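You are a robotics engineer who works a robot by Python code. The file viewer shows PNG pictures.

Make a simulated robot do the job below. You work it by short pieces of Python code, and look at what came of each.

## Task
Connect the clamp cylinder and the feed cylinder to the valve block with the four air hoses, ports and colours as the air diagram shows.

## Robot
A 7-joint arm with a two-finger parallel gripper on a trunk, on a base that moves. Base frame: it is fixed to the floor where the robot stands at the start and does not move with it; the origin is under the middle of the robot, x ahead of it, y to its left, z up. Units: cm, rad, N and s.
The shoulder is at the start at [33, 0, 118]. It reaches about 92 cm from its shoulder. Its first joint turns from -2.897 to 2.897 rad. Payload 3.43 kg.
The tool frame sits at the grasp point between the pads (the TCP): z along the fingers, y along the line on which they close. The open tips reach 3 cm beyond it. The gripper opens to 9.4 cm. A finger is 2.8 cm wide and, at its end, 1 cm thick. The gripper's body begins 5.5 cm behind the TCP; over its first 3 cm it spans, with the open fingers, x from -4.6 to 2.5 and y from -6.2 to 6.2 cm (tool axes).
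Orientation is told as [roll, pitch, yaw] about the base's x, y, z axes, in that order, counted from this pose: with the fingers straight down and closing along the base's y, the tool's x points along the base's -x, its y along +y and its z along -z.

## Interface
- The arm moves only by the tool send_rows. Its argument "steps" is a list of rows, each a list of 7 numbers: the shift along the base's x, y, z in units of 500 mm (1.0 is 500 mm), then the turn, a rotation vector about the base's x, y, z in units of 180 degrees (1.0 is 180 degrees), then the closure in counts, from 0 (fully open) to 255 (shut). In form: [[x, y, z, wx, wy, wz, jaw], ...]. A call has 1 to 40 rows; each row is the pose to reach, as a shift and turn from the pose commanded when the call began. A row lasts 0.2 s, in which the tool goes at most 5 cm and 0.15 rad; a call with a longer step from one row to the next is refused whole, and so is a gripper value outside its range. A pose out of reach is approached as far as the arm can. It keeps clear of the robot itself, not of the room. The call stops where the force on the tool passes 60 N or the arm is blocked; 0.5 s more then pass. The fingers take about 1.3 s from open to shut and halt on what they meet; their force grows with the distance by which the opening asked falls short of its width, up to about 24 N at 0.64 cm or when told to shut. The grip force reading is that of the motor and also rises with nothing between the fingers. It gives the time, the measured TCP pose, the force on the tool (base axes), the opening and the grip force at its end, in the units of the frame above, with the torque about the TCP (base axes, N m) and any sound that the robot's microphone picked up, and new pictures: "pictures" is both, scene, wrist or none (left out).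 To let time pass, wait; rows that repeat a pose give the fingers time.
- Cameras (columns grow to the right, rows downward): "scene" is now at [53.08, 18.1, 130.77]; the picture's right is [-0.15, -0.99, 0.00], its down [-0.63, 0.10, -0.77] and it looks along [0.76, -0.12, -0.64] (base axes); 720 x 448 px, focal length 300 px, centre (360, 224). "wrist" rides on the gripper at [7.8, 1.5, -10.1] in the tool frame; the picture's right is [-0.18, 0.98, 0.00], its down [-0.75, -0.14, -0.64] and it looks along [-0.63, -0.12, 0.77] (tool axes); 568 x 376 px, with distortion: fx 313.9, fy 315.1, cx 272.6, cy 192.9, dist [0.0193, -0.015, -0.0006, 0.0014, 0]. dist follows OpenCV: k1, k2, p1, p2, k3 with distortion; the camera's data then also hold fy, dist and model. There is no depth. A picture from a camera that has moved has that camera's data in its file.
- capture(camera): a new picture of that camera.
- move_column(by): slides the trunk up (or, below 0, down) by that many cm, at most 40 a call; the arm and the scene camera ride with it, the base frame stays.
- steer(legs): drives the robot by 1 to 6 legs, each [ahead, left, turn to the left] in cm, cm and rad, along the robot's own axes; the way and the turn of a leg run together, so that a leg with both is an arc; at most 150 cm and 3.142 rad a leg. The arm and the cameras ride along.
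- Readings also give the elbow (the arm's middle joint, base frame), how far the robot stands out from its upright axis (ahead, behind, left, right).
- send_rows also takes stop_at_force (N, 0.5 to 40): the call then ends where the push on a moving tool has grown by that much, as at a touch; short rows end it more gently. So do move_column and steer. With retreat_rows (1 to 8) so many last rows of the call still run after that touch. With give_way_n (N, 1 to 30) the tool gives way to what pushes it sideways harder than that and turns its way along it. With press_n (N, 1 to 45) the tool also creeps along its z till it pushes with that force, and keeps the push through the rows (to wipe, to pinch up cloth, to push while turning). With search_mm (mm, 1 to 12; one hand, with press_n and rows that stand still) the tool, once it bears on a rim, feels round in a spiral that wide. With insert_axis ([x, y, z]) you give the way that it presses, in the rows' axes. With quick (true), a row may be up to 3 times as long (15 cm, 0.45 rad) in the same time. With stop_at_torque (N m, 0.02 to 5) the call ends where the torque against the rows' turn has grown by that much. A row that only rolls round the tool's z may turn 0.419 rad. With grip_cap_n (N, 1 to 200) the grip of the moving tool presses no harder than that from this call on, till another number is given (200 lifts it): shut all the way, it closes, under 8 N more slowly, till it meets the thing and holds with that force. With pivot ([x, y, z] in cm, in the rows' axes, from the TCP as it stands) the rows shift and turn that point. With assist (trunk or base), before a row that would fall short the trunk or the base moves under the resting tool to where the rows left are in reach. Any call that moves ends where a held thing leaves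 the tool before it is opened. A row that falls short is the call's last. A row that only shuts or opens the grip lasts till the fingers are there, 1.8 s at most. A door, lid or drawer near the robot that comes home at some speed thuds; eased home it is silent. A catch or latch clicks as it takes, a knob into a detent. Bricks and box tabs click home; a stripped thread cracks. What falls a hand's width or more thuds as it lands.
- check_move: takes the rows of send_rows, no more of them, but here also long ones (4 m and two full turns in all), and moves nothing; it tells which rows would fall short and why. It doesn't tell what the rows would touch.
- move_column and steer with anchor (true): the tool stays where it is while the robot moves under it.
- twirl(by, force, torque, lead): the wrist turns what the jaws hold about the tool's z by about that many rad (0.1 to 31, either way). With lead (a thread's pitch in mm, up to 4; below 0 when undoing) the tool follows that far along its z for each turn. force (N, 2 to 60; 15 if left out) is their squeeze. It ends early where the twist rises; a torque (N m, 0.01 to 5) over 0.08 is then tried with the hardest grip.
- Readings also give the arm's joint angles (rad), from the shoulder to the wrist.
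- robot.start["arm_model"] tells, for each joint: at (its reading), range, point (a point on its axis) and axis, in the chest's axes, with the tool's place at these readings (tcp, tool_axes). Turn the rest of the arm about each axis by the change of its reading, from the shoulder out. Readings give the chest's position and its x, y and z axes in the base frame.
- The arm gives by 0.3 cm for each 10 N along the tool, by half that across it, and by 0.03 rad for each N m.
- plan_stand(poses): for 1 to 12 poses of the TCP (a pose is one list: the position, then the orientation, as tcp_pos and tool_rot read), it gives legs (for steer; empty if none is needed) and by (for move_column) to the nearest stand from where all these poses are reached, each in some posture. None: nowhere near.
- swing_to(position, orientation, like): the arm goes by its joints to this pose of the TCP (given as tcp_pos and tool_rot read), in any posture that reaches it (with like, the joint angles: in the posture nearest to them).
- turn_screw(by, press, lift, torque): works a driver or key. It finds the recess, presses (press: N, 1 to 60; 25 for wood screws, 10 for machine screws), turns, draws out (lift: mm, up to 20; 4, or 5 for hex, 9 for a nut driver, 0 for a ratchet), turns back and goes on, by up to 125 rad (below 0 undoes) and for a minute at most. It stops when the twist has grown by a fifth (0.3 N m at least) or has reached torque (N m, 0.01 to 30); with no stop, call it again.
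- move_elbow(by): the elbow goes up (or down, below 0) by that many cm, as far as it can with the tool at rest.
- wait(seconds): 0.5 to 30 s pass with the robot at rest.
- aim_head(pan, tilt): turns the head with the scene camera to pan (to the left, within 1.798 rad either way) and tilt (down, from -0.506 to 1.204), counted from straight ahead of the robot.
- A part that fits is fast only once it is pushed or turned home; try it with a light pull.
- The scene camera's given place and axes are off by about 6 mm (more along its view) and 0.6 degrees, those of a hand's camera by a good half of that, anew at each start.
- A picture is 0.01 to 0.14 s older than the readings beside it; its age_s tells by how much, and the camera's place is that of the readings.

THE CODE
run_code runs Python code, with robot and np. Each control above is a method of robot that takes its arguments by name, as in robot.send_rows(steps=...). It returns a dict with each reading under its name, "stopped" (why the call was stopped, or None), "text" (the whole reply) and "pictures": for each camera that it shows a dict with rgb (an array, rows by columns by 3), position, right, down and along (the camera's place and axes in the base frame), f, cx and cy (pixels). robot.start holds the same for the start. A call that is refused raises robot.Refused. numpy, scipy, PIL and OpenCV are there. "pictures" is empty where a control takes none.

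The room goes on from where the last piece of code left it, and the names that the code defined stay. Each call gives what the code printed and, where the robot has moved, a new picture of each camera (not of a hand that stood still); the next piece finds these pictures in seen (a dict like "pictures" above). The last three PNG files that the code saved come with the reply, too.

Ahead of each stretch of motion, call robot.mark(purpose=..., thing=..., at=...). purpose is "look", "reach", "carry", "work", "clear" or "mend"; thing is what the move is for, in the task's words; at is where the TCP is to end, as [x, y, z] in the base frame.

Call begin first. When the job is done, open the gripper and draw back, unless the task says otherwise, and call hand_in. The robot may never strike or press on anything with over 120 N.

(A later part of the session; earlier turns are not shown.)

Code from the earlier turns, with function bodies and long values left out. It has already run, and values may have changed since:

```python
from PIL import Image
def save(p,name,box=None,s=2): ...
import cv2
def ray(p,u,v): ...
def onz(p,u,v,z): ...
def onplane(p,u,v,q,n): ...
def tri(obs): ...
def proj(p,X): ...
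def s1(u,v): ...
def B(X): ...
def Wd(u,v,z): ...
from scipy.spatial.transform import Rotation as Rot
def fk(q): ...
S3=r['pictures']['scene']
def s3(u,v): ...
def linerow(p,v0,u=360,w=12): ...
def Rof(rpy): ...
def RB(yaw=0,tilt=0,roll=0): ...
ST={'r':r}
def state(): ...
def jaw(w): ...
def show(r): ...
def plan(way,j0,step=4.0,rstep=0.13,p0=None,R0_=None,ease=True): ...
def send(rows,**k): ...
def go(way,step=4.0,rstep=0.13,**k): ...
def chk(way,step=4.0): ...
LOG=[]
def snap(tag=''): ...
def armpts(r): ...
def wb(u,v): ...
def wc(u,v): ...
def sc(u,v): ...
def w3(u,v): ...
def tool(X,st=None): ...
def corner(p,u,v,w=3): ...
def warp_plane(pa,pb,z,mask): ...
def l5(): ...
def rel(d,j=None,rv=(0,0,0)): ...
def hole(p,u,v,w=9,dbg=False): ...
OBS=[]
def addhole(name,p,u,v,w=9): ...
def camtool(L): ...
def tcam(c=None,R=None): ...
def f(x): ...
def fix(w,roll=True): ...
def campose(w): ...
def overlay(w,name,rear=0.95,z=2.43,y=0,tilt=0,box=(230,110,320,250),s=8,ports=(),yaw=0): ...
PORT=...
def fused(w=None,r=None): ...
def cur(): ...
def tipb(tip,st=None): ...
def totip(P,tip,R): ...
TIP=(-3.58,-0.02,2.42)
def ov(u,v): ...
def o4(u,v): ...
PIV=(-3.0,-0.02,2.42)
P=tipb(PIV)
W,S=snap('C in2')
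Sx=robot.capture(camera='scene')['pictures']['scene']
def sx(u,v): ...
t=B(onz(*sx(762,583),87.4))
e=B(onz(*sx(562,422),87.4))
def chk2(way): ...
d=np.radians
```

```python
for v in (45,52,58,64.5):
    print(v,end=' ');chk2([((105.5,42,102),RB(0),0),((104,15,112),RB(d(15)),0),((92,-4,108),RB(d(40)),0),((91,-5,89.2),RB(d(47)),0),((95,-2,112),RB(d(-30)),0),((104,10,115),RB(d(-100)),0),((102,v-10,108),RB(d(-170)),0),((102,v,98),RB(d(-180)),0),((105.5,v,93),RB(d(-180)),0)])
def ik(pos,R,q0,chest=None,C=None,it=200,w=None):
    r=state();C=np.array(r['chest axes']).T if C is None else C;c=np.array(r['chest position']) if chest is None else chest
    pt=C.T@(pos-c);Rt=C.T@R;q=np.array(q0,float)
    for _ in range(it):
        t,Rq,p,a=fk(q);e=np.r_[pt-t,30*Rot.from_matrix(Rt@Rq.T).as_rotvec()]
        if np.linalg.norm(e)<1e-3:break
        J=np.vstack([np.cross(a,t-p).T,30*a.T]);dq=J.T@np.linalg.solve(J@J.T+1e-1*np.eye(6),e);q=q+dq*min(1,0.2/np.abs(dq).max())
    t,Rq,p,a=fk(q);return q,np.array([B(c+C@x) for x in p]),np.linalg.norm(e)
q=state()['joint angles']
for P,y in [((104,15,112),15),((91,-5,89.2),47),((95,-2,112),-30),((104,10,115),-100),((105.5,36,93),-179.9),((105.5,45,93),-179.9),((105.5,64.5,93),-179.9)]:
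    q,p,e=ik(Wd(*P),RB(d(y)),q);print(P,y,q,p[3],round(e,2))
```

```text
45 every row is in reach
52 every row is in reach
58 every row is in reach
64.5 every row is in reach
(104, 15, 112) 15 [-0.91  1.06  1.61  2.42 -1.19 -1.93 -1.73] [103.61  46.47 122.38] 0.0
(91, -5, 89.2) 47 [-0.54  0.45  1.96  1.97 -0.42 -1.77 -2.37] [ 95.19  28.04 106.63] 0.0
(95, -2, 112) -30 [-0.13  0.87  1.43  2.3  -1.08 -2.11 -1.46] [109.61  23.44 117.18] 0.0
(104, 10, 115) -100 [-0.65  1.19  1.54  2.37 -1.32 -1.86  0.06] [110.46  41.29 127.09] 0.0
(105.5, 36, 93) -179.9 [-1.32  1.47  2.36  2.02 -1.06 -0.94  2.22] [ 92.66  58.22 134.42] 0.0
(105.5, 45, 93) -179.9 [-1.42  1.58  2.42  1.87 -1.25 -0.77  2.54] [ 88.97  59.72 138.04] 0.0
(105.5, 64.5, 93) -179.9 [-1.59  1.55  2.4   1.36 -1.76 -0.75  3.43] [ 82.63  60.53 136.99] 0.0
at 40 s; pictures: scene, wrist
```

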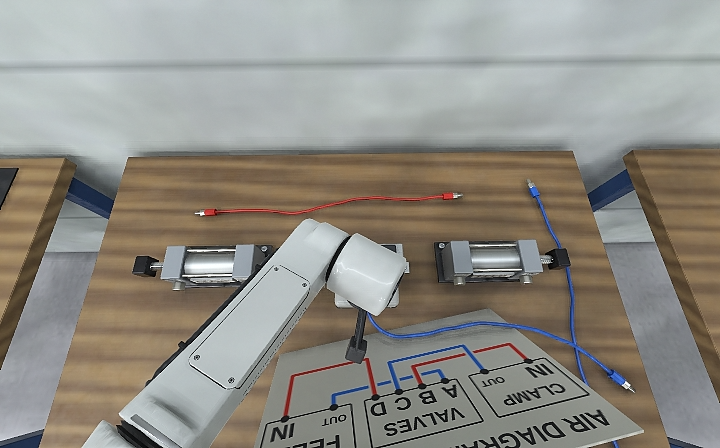

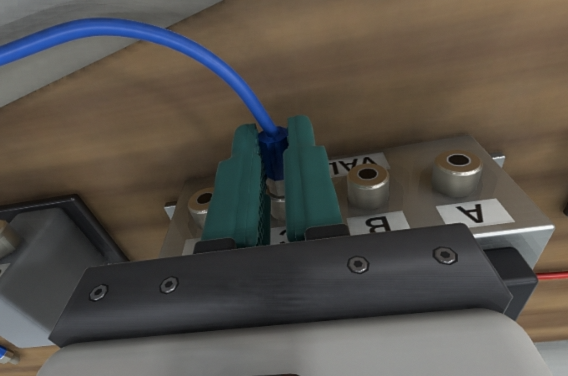

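```python
robot.mark(purpose="clear",thing="first blue hose at valve port C",at=list(Wd(105.3,42,100)))
send([rel((0.15,0,0)),rel((0.15,0,0),jaw(3.2))])
robot.mark(purpose="reach",thing="first blue hose, other plug",at=list(Wd(97,2,107)))
go([((105.3,42,99),RB(0),jaw(3.2)),((106,32,105),RB(d(-25)),jaw(3.6)),((104,14,108),RB(d(-75)),jaw(4)),((98,2,105),RB(d(-115)),jaw(4))])
W,S=snap('to Ba near')
save(S,'a.png',s=2)
```

```text
stop: None | tcp(b) [105.44  41.99  92.89] rot [-0.002, 0.002, 0.003] F(b) [-0.64  0.2   0.5 ] T [-0.01  0.01  0.03] w 3.17 gf 0.0
   q [-1.637, 1.306, 2.18, 1.934, -1.065, -1.134, -0.504] elbow [ 81.65  58.58 129.04] chest [ 80.61  23.48 140.64] t 41.3
   > joints allow a turn about the tool's z of: [1.047, -3.491]
stop: None | tcp(b) [ 98.06   1.85 105.01] rot [0.004, -0.002, -2.008] F(b) [0.18 0.13 0.9 ] T [ 0.    0.   -0.02] w 3.98 gf 0.1
   q [-0.276, 1.304, 1.904, 2.26, -1.147, -1.496, -0.044] elbow [115.83  29.49 129.43] chest [ 80.67  23.34 140.45] t 45.4
   > joints allow a turn about the tool's z of: [3.491, -3.316]
at 45 s; pictures: scene, wrist, a.png
```

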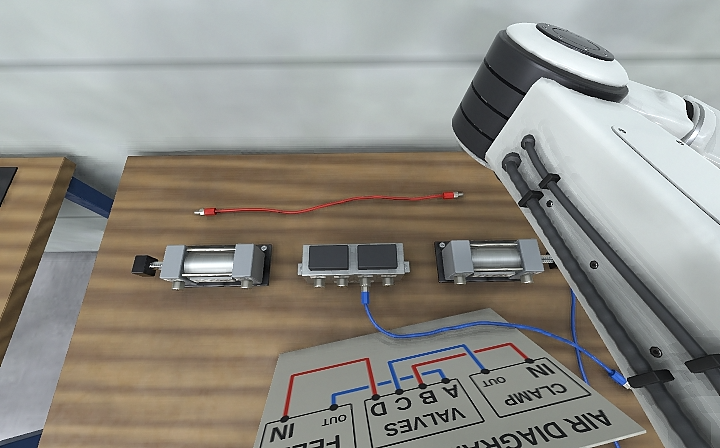

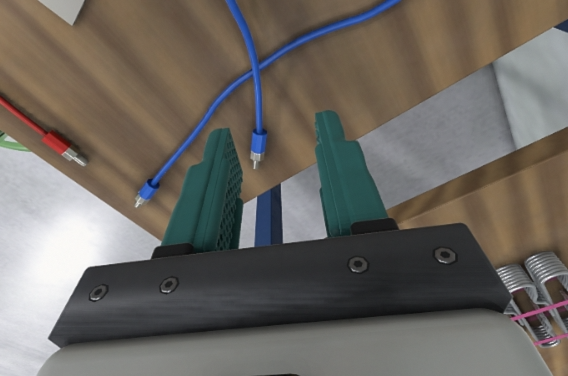

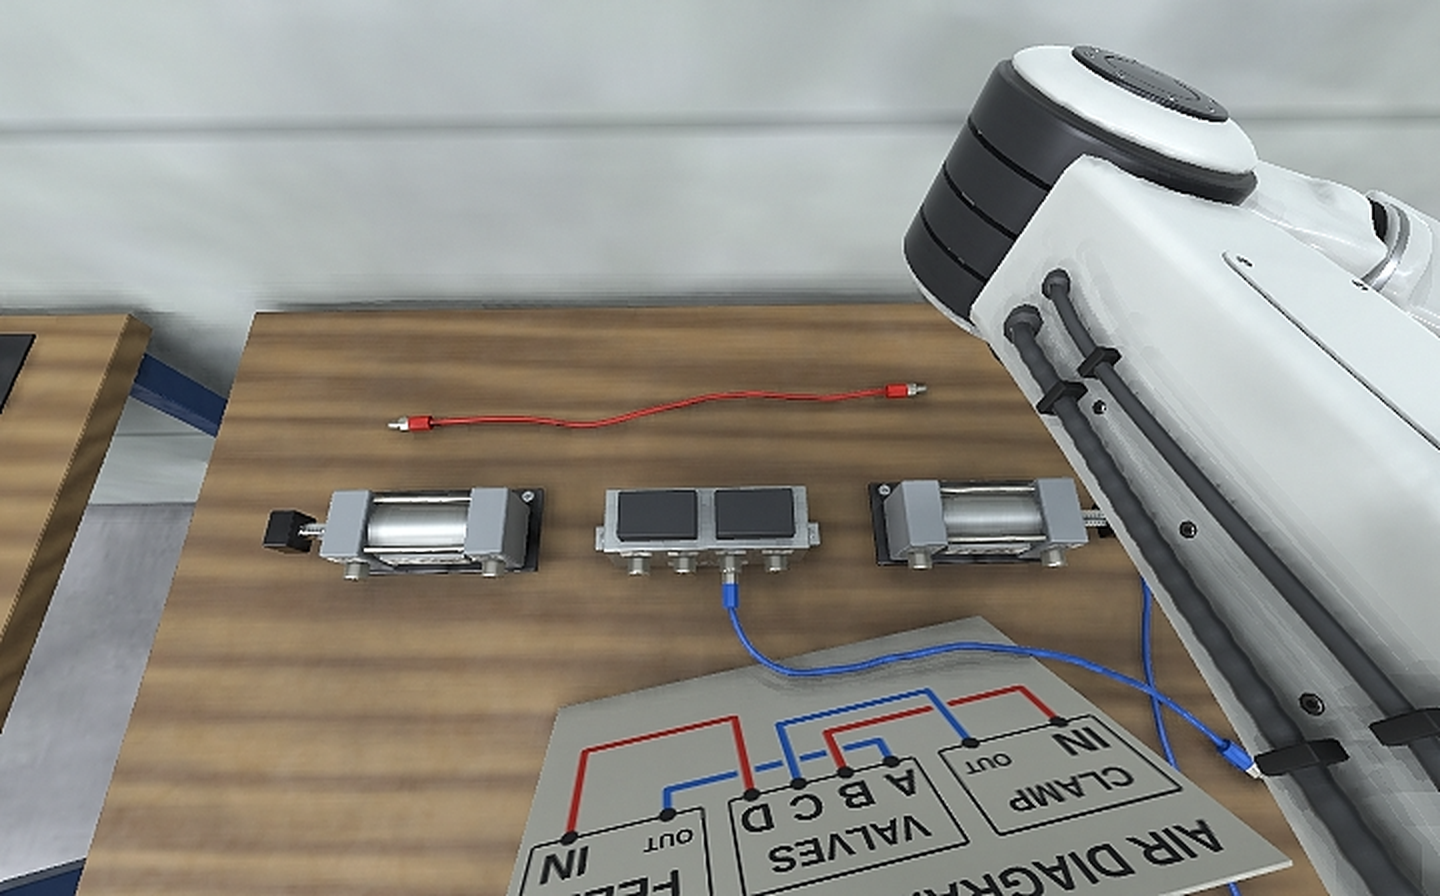

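```python
ZT=86.03;ZP=86.76
def cmask(rgb,col):
    a=rgb.astype(float)+4;R_,G_,B_=a[...,0],a[...,1],a[...,2]
    return (B_/(G_+1e-3)>1.35)&(B_/R_>1.6) if col=='b' else (R_/G_>1.9)&(R_/B_>1.9)
def projN(p,X):
    X=np.array(X,float)-p['position'];c=np.stack([X@p['right'],X@p['down'],X@p['along']],1)
    if 'dist' in p:
        K=np.array([[p['f'],0,p['cx']],[0,p['fy'],p['cy']],[0,0,1.]])
        return cv2.projectPoints(c,np.zeros(3),np.zeros(3),K,np.array(p['dist']))[0][:,0]
    return np.stack([p['cx']+p['f']*c[:,0]/c[:,2],p['cy']+p['f']*c[:,1]/c[:,2]],1)
def ring(c,ax,r,n=16):
    e1=np.cross(ax,[0.013,0.017,1]);e1/=np.linalg.norm(e1);e2=np.cross(ax,e1);k=np.linspace(0,2*np.pi,n,endpoint=False)
    return c+r*(np.outer(np.cos(k),e1)+np.outer(np.sin(k),e2))
from scipy.optimize import minimize
LG=2.2;LN=3.15;LT=4.53
def fitplug(w,col,u0,v0,h0,name='a.png',z=None,pitch=0):
    """rear centre (u,v), heading in the bench frame"""
    z=ZP if z is None else z
    cam=fix(w);m=cmask(w['rgb'],col).astype(np.float32);s=4
    c=projN(cam,[Wd(u0+2*np.cos(h0),v0+2*np.sin(h0),z)])[0];dist=np.linalg.norm(Wd(u0,v0,z)-cam['position']);hw=int(314*4.2/dist)
    x0,y0=int(max(c[0]-hw,0)),int(max(c[1]-hw,0));x1,y1=int(min(c[0]+hw,568)),int(min(c[1]+hw,376))
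    M=cv2.resize(m[y0:y1,x0:x1],None,fx=s,fy=s,interpolation=cv2.INTER_LINEAR)
    def geo(x):
        ax=Wd(np.cos(x[2])*np.cos(pitch),np.sin(x[2])*np.cos(pitch),np.sin(pitch));return Wd(x[0],x[1],z),ax
    def hull(c0,ax,l0,l1,r):
        P=(projN(cam,np.vstack([ring(c0+ax*l0,ax,r),ring(c0+ax*l1,ax,r)]))+.5-[x0,y0])*s-.5
        return cv2.convexHull(np.int32(P*16))
    def cost(x):
        c0,ax=geo(x);I=np.zeros(M.shape,np.uint8)
        cv2.fillConvexPoly(I,hull(c0,ax,0,LG,.74),255,cv2.LINE_AA,4);cv2.fillConvexPoly(I,hull(c0,ax,-.8,0,.27),255,cv2.LINE_AA,4);cv2.fillConvexPoly(I,hull(c0,ax,LG,LN,.74),0,cv2.LINE_AA,4)
        I=I/255.;return ((I-M)**2).sum()
    best=min((minimize(cost,[u0+a,v0+b,h0],method='Nelder-Mead',options=dict(initial_simplex=np.array([u0+a,v0+b,h0])+np.vstack([np.zeros(3),np.diag([.4,.4,.15])]),xatol=.003,fatol=.1)) for a,b in[(0,0),(.6,0),(-.6,0),(0,.6),(0,-.6)]),key=lambda r:r.fun)
    x=best.x;c0,ax=geo(x);S_=max(4,int(900/(2*hw)))
    im=cv2.resize(w['rgb'][y0:y1,x0:x1],None,fx=S_,fy=S_,interpolation=cv2.INTER_CUBIC)
    for l,r_ in[(0,.74),(LG,.74),(LN,.74),(LT,.37)]:
        cv2.polylines(im,[np.int32((projN(cam,ring(c0+ax*l,ax,r_))+.5-[x0,y0])*S_)],True,(255,255,0),1)
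    Image.fromarray(im).save(name);print('plug rear',x[:2],'heading deg',round(np.degrees(x[2]),1));return x
def above(x,h,back=0,along=0.95):
    return (x[0]+(along-back)*np.cos(x[2]),x[1]+(along-back)*np.sin(x[2]),ZT+3.13+h)
print(B(onz(fix(W),259,133,ZP)),B(onz(fix(W),255,167,ZP)))
x=fitplug(W,'b',91.5,-4,d(-133))
```

```text
[92.46 -3.61 86.76] [89.52 -6.75 86.76]
plug rear [92.46 -3.61] heading deg -131.5
at 45 s; pictures: a.png
```

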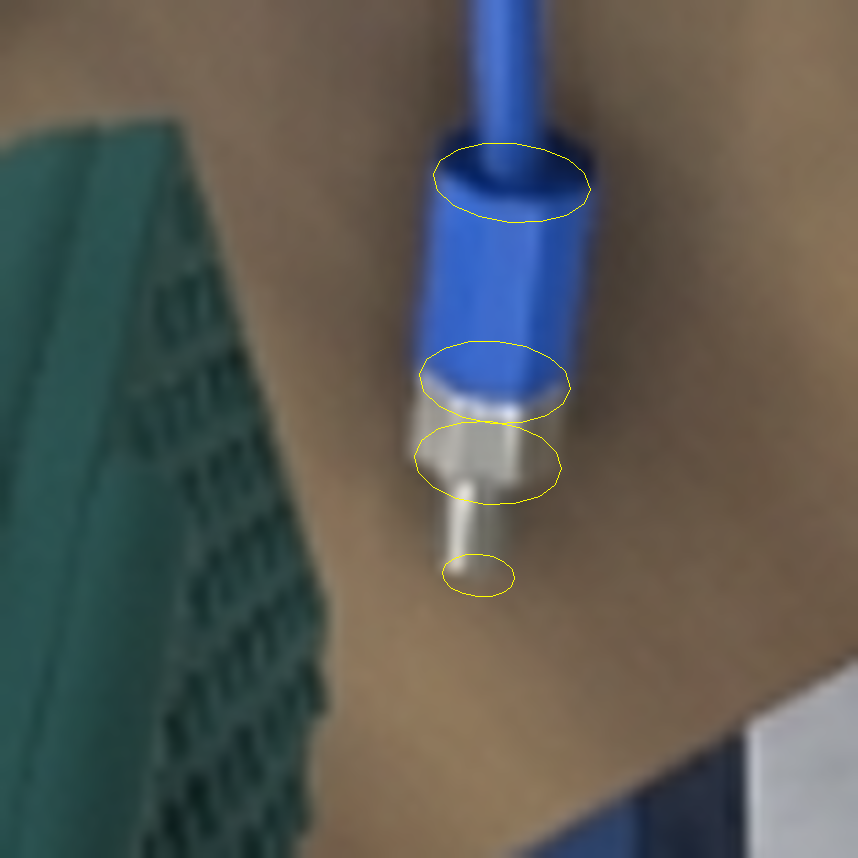

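```python
robot.mark(purpose="reach",thing="first blue hose, other plug",at=list(Wd(*above(x,0))))
go([(above(x,2.2,0.15),RB(x[2]),jaw(3.2))],step=3.5)
W,S=snap('Ba near pre')
x=fitplug(W,'b',*x)
```

```text
stop: None | tcp(b) [91.88 -4.29 91.31] rot [-0.006, 0.003, -2.297] F(b) [0.08 0.11 0.1 ] T [ 0.02  0.   -0.02] w 3.27 gf 0.1
   q [0.01, 1.082, 2.084, 1.943, -0.92, -1.34, 0.129] elbow [112.45  19.74 121.86] chest [ 80.52  23.43 140.75] t 47.2
   > joints allow a turn about the tool's z of: [3.316, -4.014]
plug rear [92.58 -3.55] heading deg -129.5
at 47 s; pictures: scene, wrist, a.png
```

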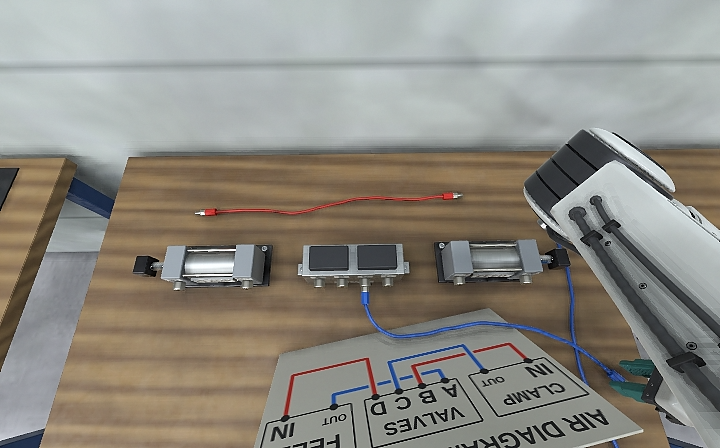

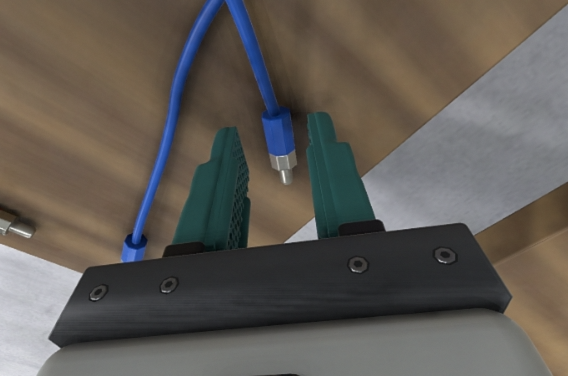

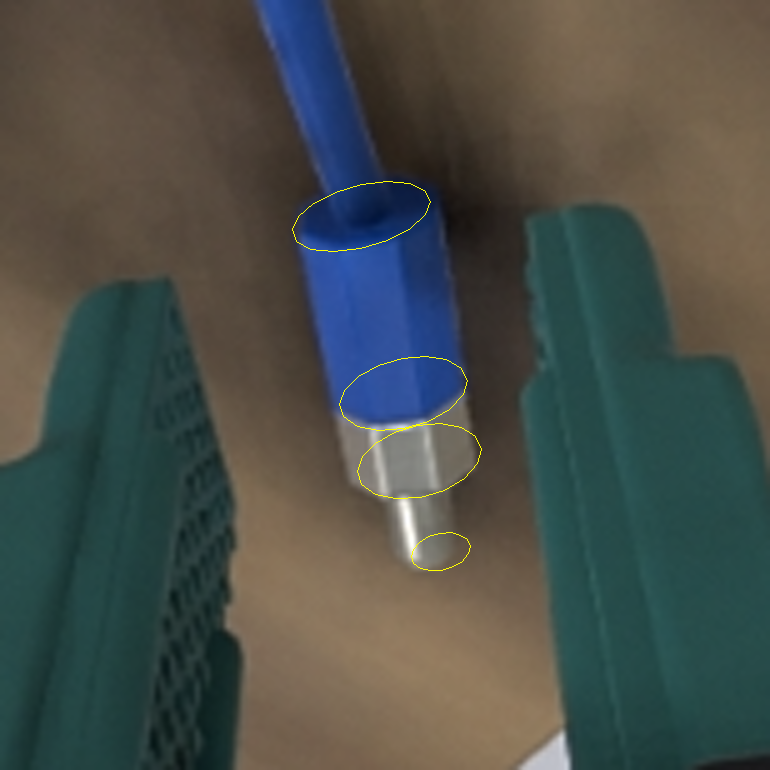

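```python
x[2]=d(-132.3)
go([(above(x,0),RB(x[2]),jaw(3.0))],step=0.6,stop_at_force=4)
Wpre,S=snap('Ba near at')
send([rel((0,0,0),255)])
W,S=snap('Ba near grip')
a=overlay(Wpre,None);b=overlay(W,None);Image.fromarray(np.hstack([a,b])).save('a.png');print(B(cur()[0]))
```

```text
stop: None | tcp(b) [91.83 -4.17 89.04] rot [-0.001, -0.004, -2.307] F(b) [-0.1  -0.62  0.5 ] T [ 0.02 -0.01 -0.01] w 3.06 gf 0.1
   q [0.007, 1.052, 2.115, 1.892, -0.885, -1.293, 0.157] elbow [111.75  20.03 120.56] chest [ 80.52  23.43 140.75] t 48.6
   > joints allow a turn about the tool's z of: [3.316, -4.014]
stop: None | tcp(b) [91.92 -4.15 89.06] rot [-0.002, -0.004, -2.307] F(b) [0.2  0.03 0.8 ] T [0.02 0.05 0.  ] w 1.39 gf 24.2
   q [0.005, 1.054, 2.115, 1.892, -0.887, -1.295, 0.157] elbow [111.75  20.03 120.56] chest [ 80.52  23.43 140.75] t 49.4
   > mean force: [-0.45, 0.09, 0.38]
   > joints allow a turn about the tool's z of: [3.316, -4.014]
[91.96 -4.12 89.12]
at 49 s; pictures: scene, wrist, a.png
```

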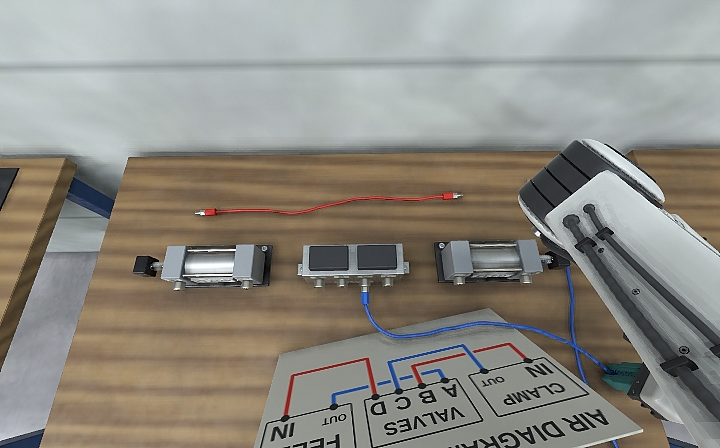

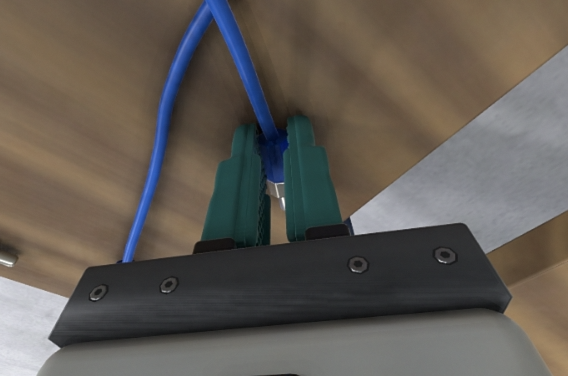

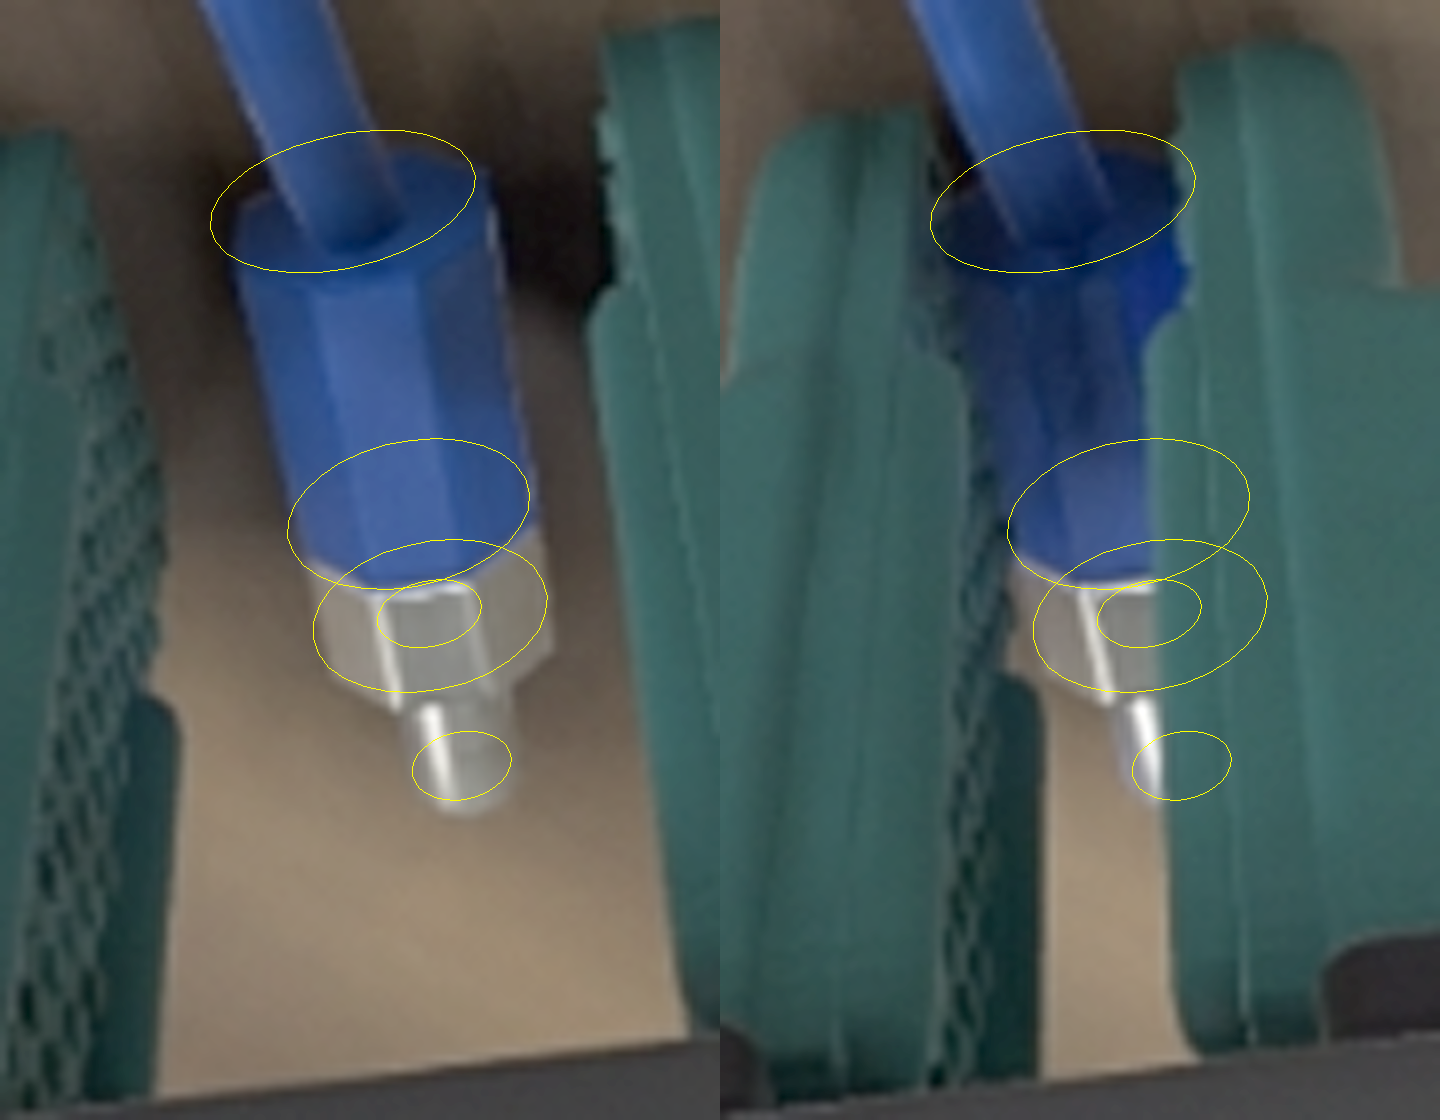

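```python
TIP=(-3.68,-0.02,2.36)
robot.mark(purpose="carry",thing="first blue hose to clamp OUT",at=list(Wd(101.5,64.5,98)))
go([((94,-2.5,97),RB(d(-126)),255),((100,3,109),RB(d(-100)),255),((106,15,117),RB(d(-65)),255)],step=3.5)
W,S=snap('Ba carry1')
save(S,'a.png',s=2)
r=robot.steer(legs=[[0,26,0]]);ST['r']=r;show(r);print(r['robot x, y, heading'])
W,S=snap('Ba carry2')
save(S,'b.png',s=2)
```

```text
stop: None | tcp(b) [105.8   15.   116.92] rot [0.005, 0.003, -1.134] F(b) [-0.18  0.48 -0.4 ] T [-0.02  0.05  0.  ] w 1.39 gf 24.0
   q [-0.824, 1.452, 1.606, 2.391, -1.459, -1.641, -0.438] elbow [108.22  47.83 135.83] chest [ 80.71  23.45 140.38] t 52.4
   > joints allow a turn about the tool's z of: [1.396, -2.618]
stop: None | tcp(b) [106.    40.74 116.84] rot [0.006, 0.005, -1.134] F(b) [ 0.11 -0.08  0.2 ] T [ 0.01  0.   -0.01] w 1.39 gf 24.1
   q [-0.82, 1.45, 1.607, 2.391, -1.459, -1.641, -0.438] elbow [109.04  73.41 135.74] chest [ 80.82  49.22 140.3 ] t 54.5
[54.69, 41.49, -0.163]
at 55 s; pictures: scene, wrist, a.png, b.png
```

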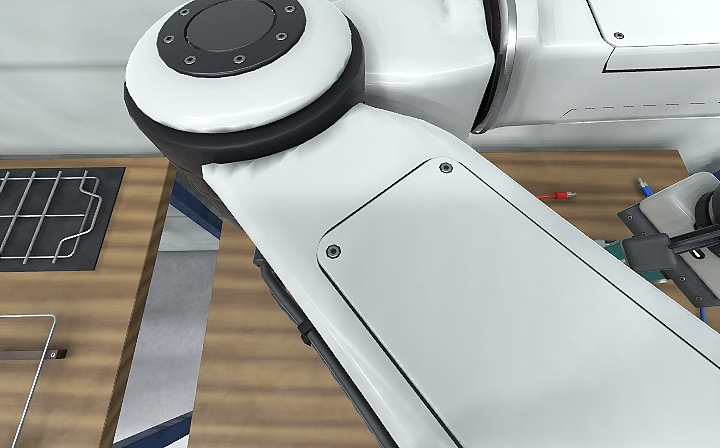

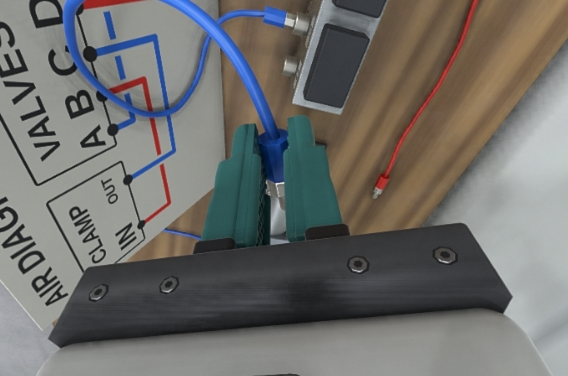

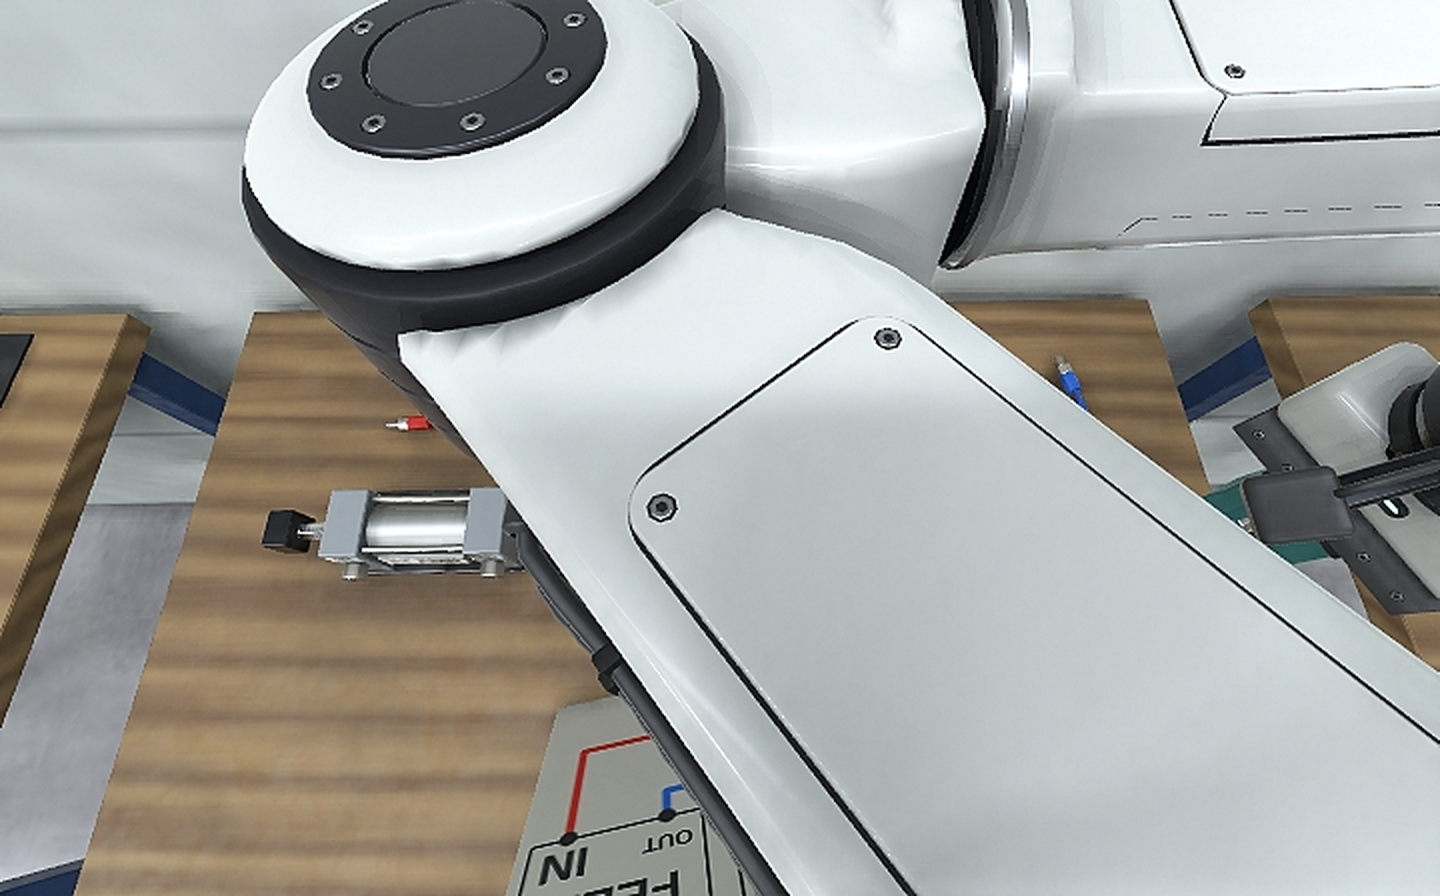

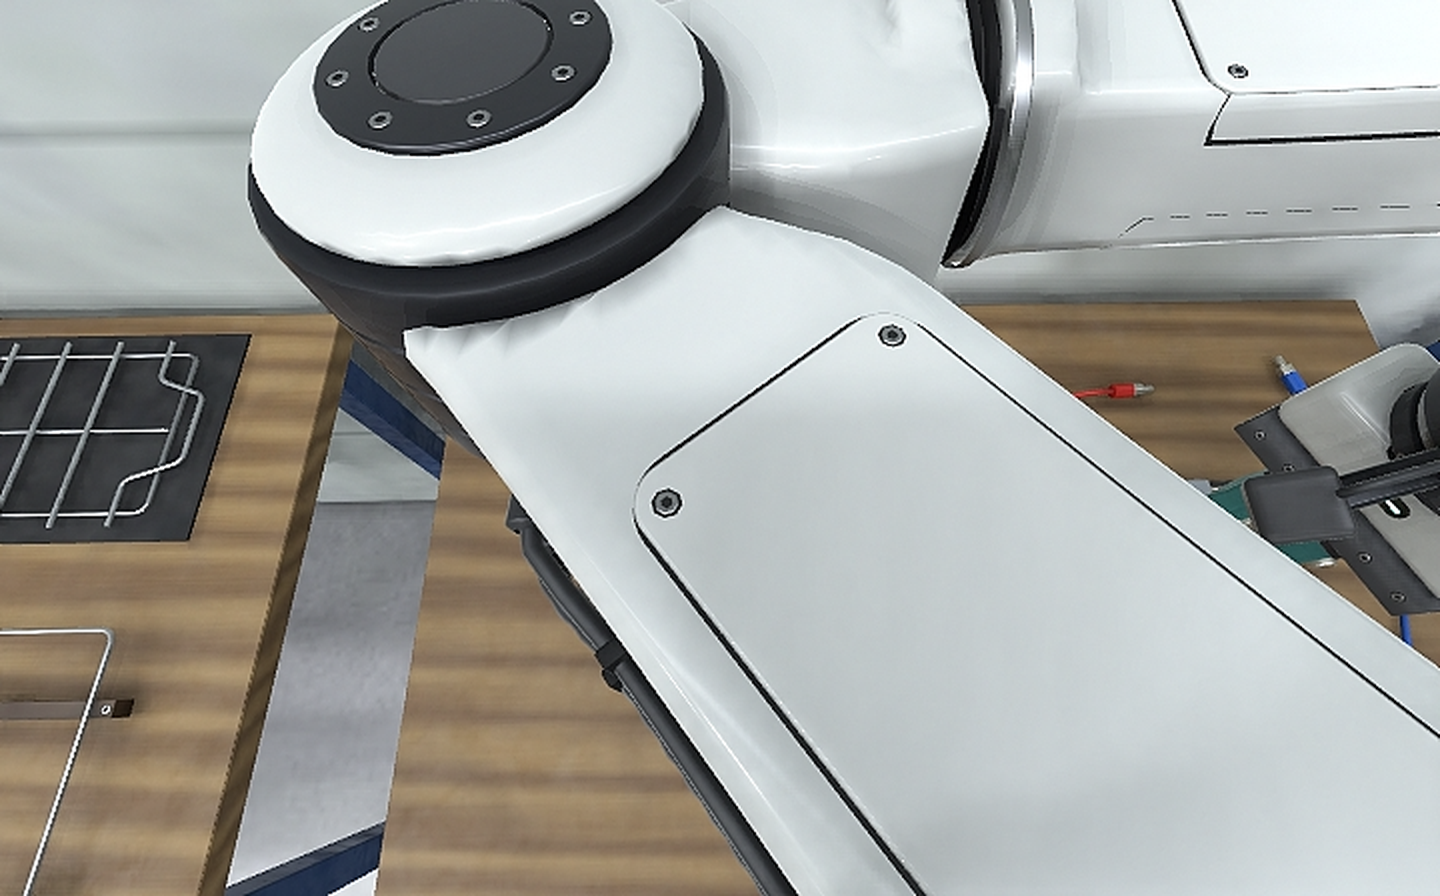

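```python
go([((104,58,113),RB(d(-30)),255),((101.5,69,106),RB(d(-5)),255),((101.5,69,100),RB(0),255)],step=3.5)
W,S=snap('cOUT far')
save(W,'a.png',s=2.5);save(S,'b.png',s=2)
```

```text
stop: None | tcp(b) [101.37  68.78 100.07] rot [0.0, 0.0, -0.002] F(b) [-0.07 -0.21 -0.5 ] T [-0.04  0.01  0.01] w 1.39 gf 24.1
   q [-1.906, 1.278, 2.014, 2.162, -1.073, -1.389, -0.374] elbow [ 72.64  83.42 127.94] chest [ 80.76  49.26 140.45] t 57.6
   > joints allow a turn about the tool's z of: [1.92, -3.142]
at 58 s; pictures: scene, wrist, a.png, b.png
```

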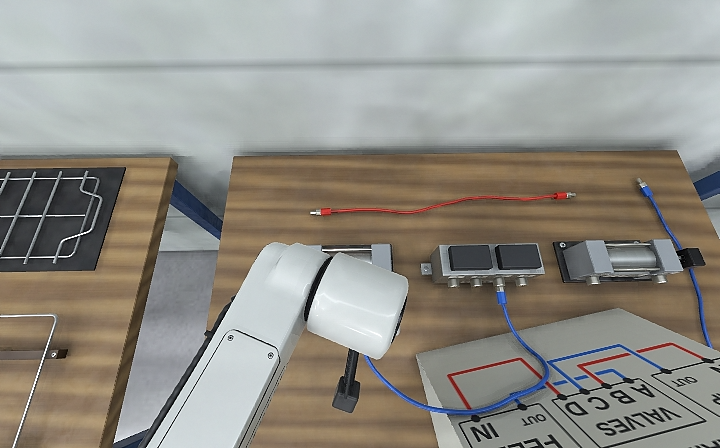

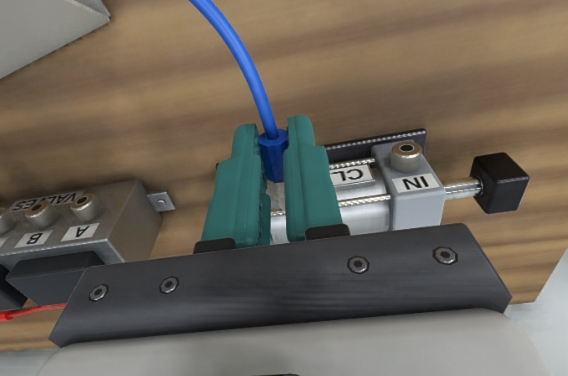

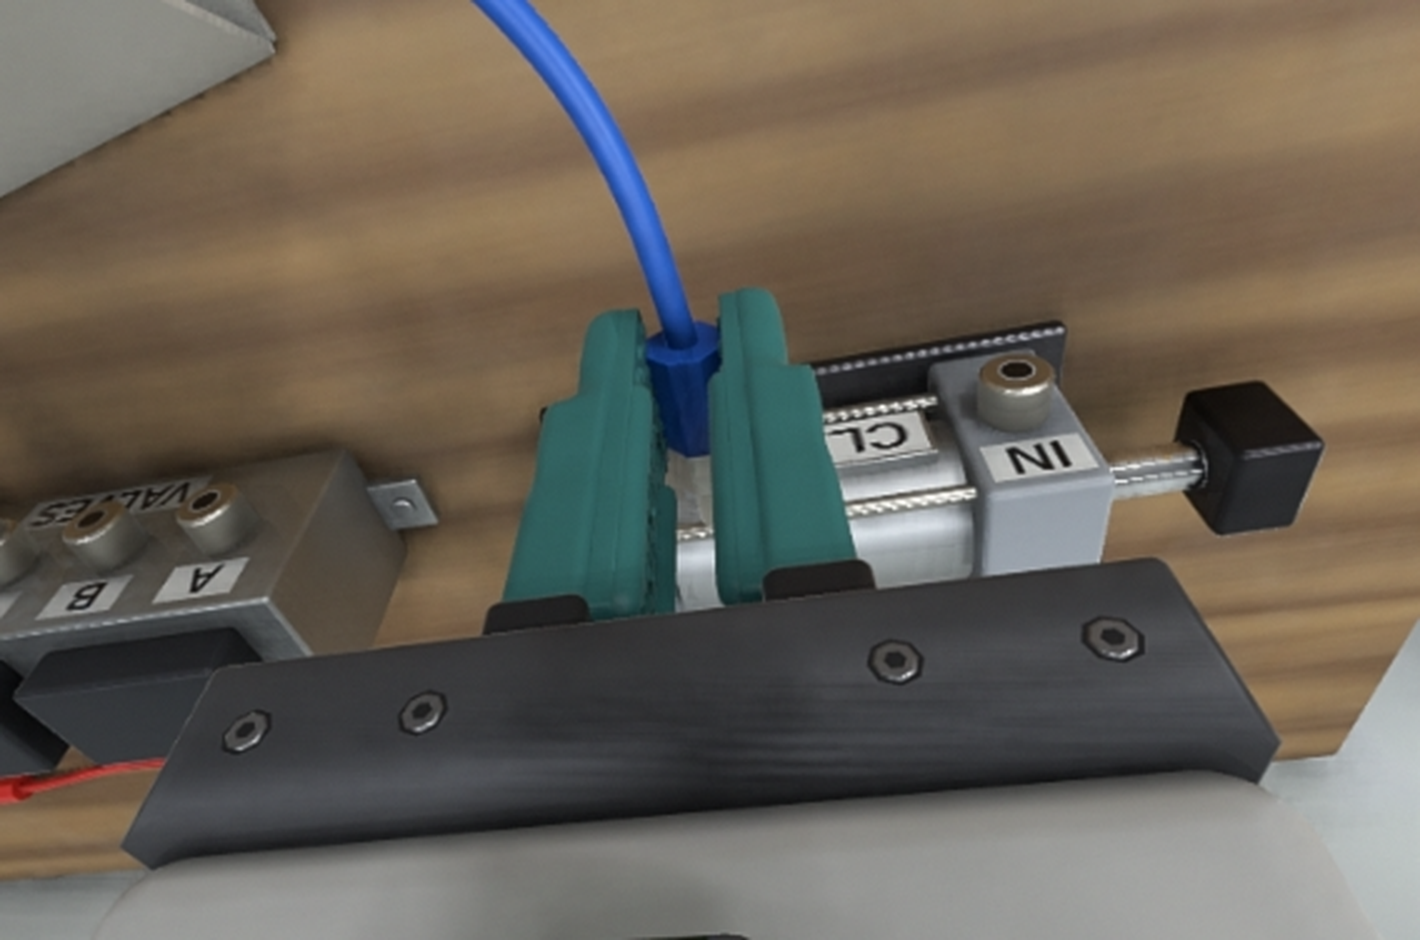

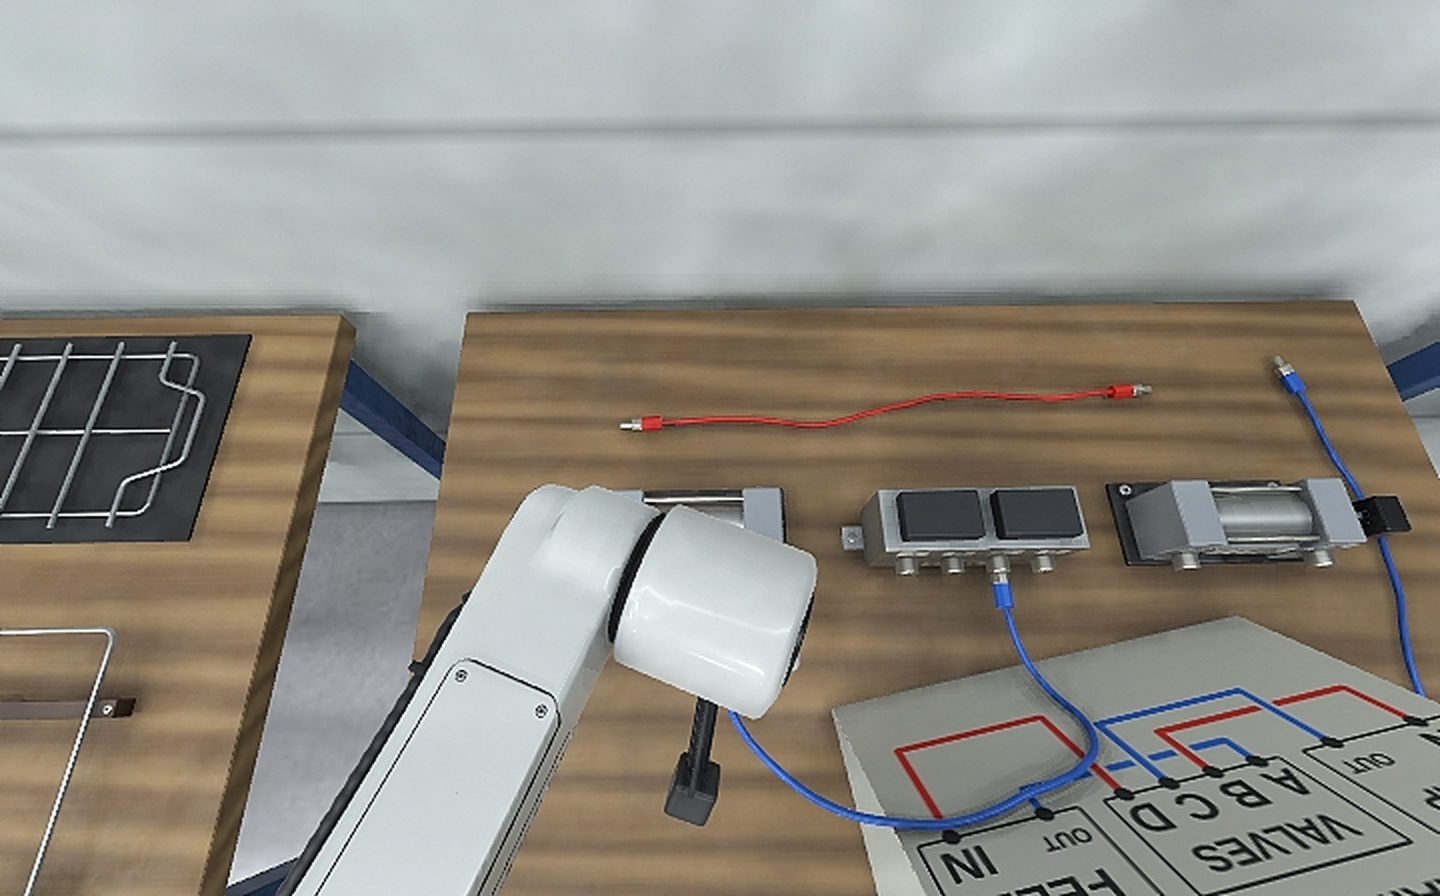

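```python
for n,u,v,w in[('cIN',1016,370,9),('A',203,501,8),('B',92,523,8)]:
    h=addhole(n,W,u/2.5,v/2.5,w);print(n,np.round(h,2),B(onz(fix(W),*h,90.48)))
save(S3,'a.png',box=(165,272,405,298),s=6);save(S3,'b.png',box=(305,272,545,298),s=6)
go([((102.4,64.5,93.6),RB(0.004),255)],step=2.5)
W,S=snap('cOUT near')
overlay(W,'c.png',rear=0.85,z=2.36,ports=[PORT[k] for k in('cOUT','cIN','A','B')],box=(0,100,568,300),s=2.5)
```

```text
ell 5.44 11.63 89
cIN [406.23 147.53] [107.26  77.57  90.48]
ell 3.72 10.45 61
A [ 81.39 199.87] [107.46  50.65  90.48]
ell 3.94 10.77 61
B [ 35.98 207.1 ] [107.49  46.28  90.48]
stop: None | tcp(b) [102.67  64.71  93.38] rot [0.001, 0.0, 0.007] F(b) [-0.02 -0.51  0.1 ] T [-0.    0.01  0.01] w 1.39 gf 23.9
   q [-1.819, 1.145, 2.121, 2.084, -0.918, -1.358, -0.469] elbow [ 75.79  82.17 123.18] chest [ 80.82  49.18 140.31] t 59.1
   > joints allow a turn about the tool's z of: [1.571, -3.491]
at 59 s; pictures: scene, wrist, a.png, b.png, c.png
```

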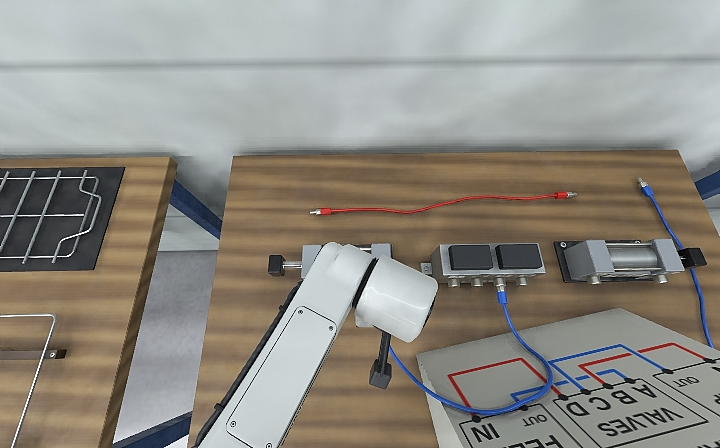

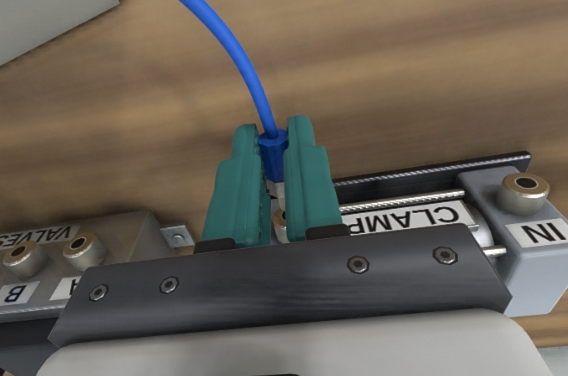

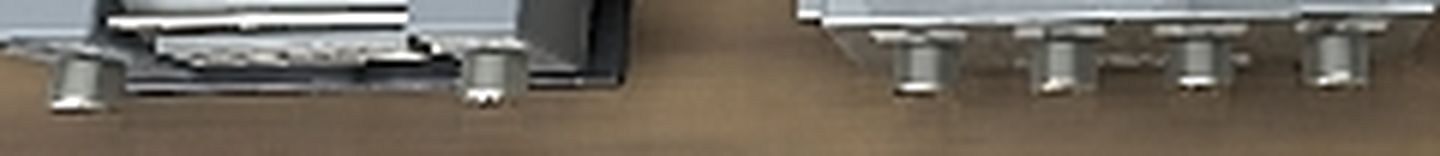

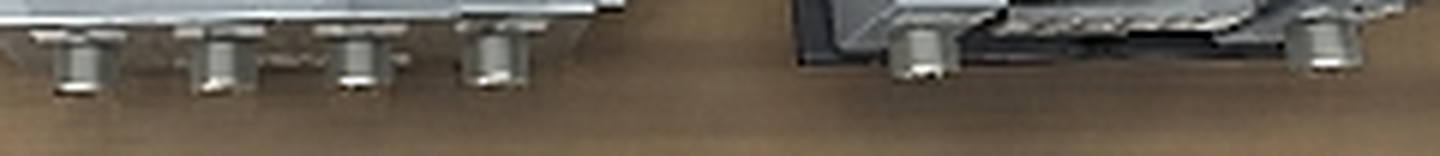

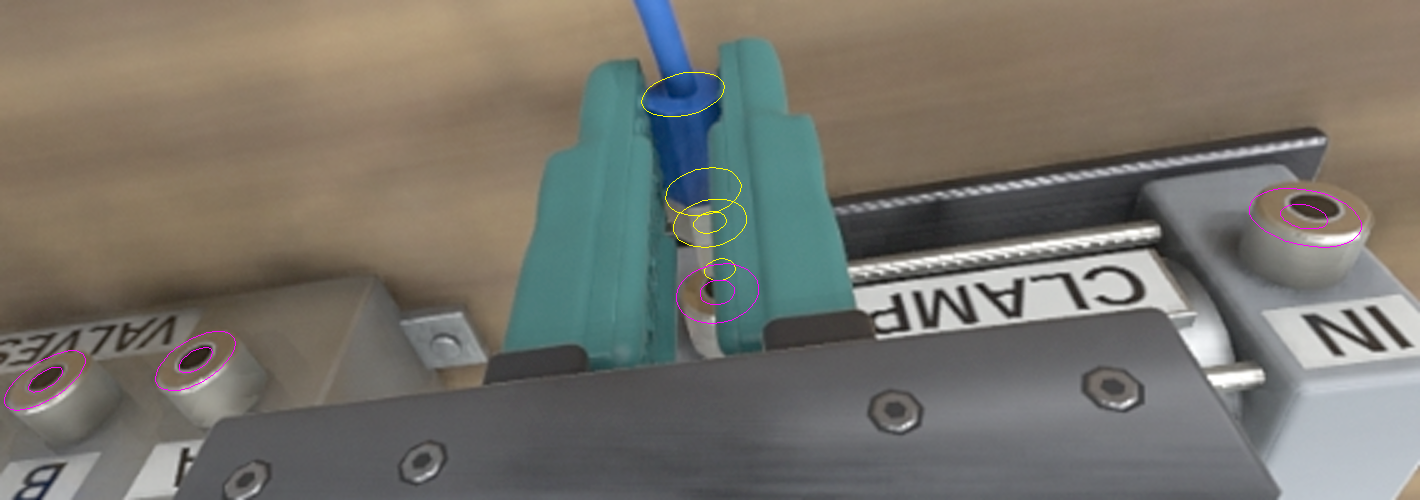

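```python
for n,u,v,w in[('cIN',525.6,182.5,15),('A',78,243,11),('B',18,251,11)]:
    h=addhole(n,W,u,v,w);print(n,np.round(h,2),B(onz(fix(W),*h,90.48)))
i1=len(LOG)-1
for n in('cIN','A','B'):
    X,e=tri([(fix(o[2]),o[3],o[4]) for o in OBS if o[0]==n and o[1]>=i1-1]);print(n,B(X),e)
for n in('A','B'):
    X,e=tri([(fix(o[2]),o[3],o[4]) for o in OBS if o[0]==n]);print('all',n,B(X),e)
PORT.update(cOUT=(107.52,64.5,90.48),cIN=(107.35,77.6,90.48))
overlay(W,'a.png',rear=0.85,z=2.36,ports=[PORT['cOUT']],box=(250,170,320,250),s=14)
print(B(campose(W)[0]),tipb(TIP,campose(W)))
```

```text
ell 8.82 19.44 100
cIN [525.37 182.2 ] [107.3   77.64  90.48]
ell 6.22 14.51 58
A [ 77.67 242.51] [107.56  50.81  90.48]
ell 5.89 15.07 57
B [ 18.08 250.57] [107.61  46.44  90.48]
cIN [107.17  77.52  90.62] [0.0, 0.0]
A [107.27  51.03  90.77] [0.09, 0.09]
B [107.44  46.53  90.61] [0.1, 0.1]
all A [107.56  50.73  90.53] [0.06, 0.03, 0.04, 0.02, 0.13, 0.09]
all B [107.59  46.36  90.52] [0.05, 0.05, 0.03, 0.02, 0.13, 0.09]
[102.65  64.7   93.45] [106.33  64.71  91.09]
at 59 s; pictures: a.png
```

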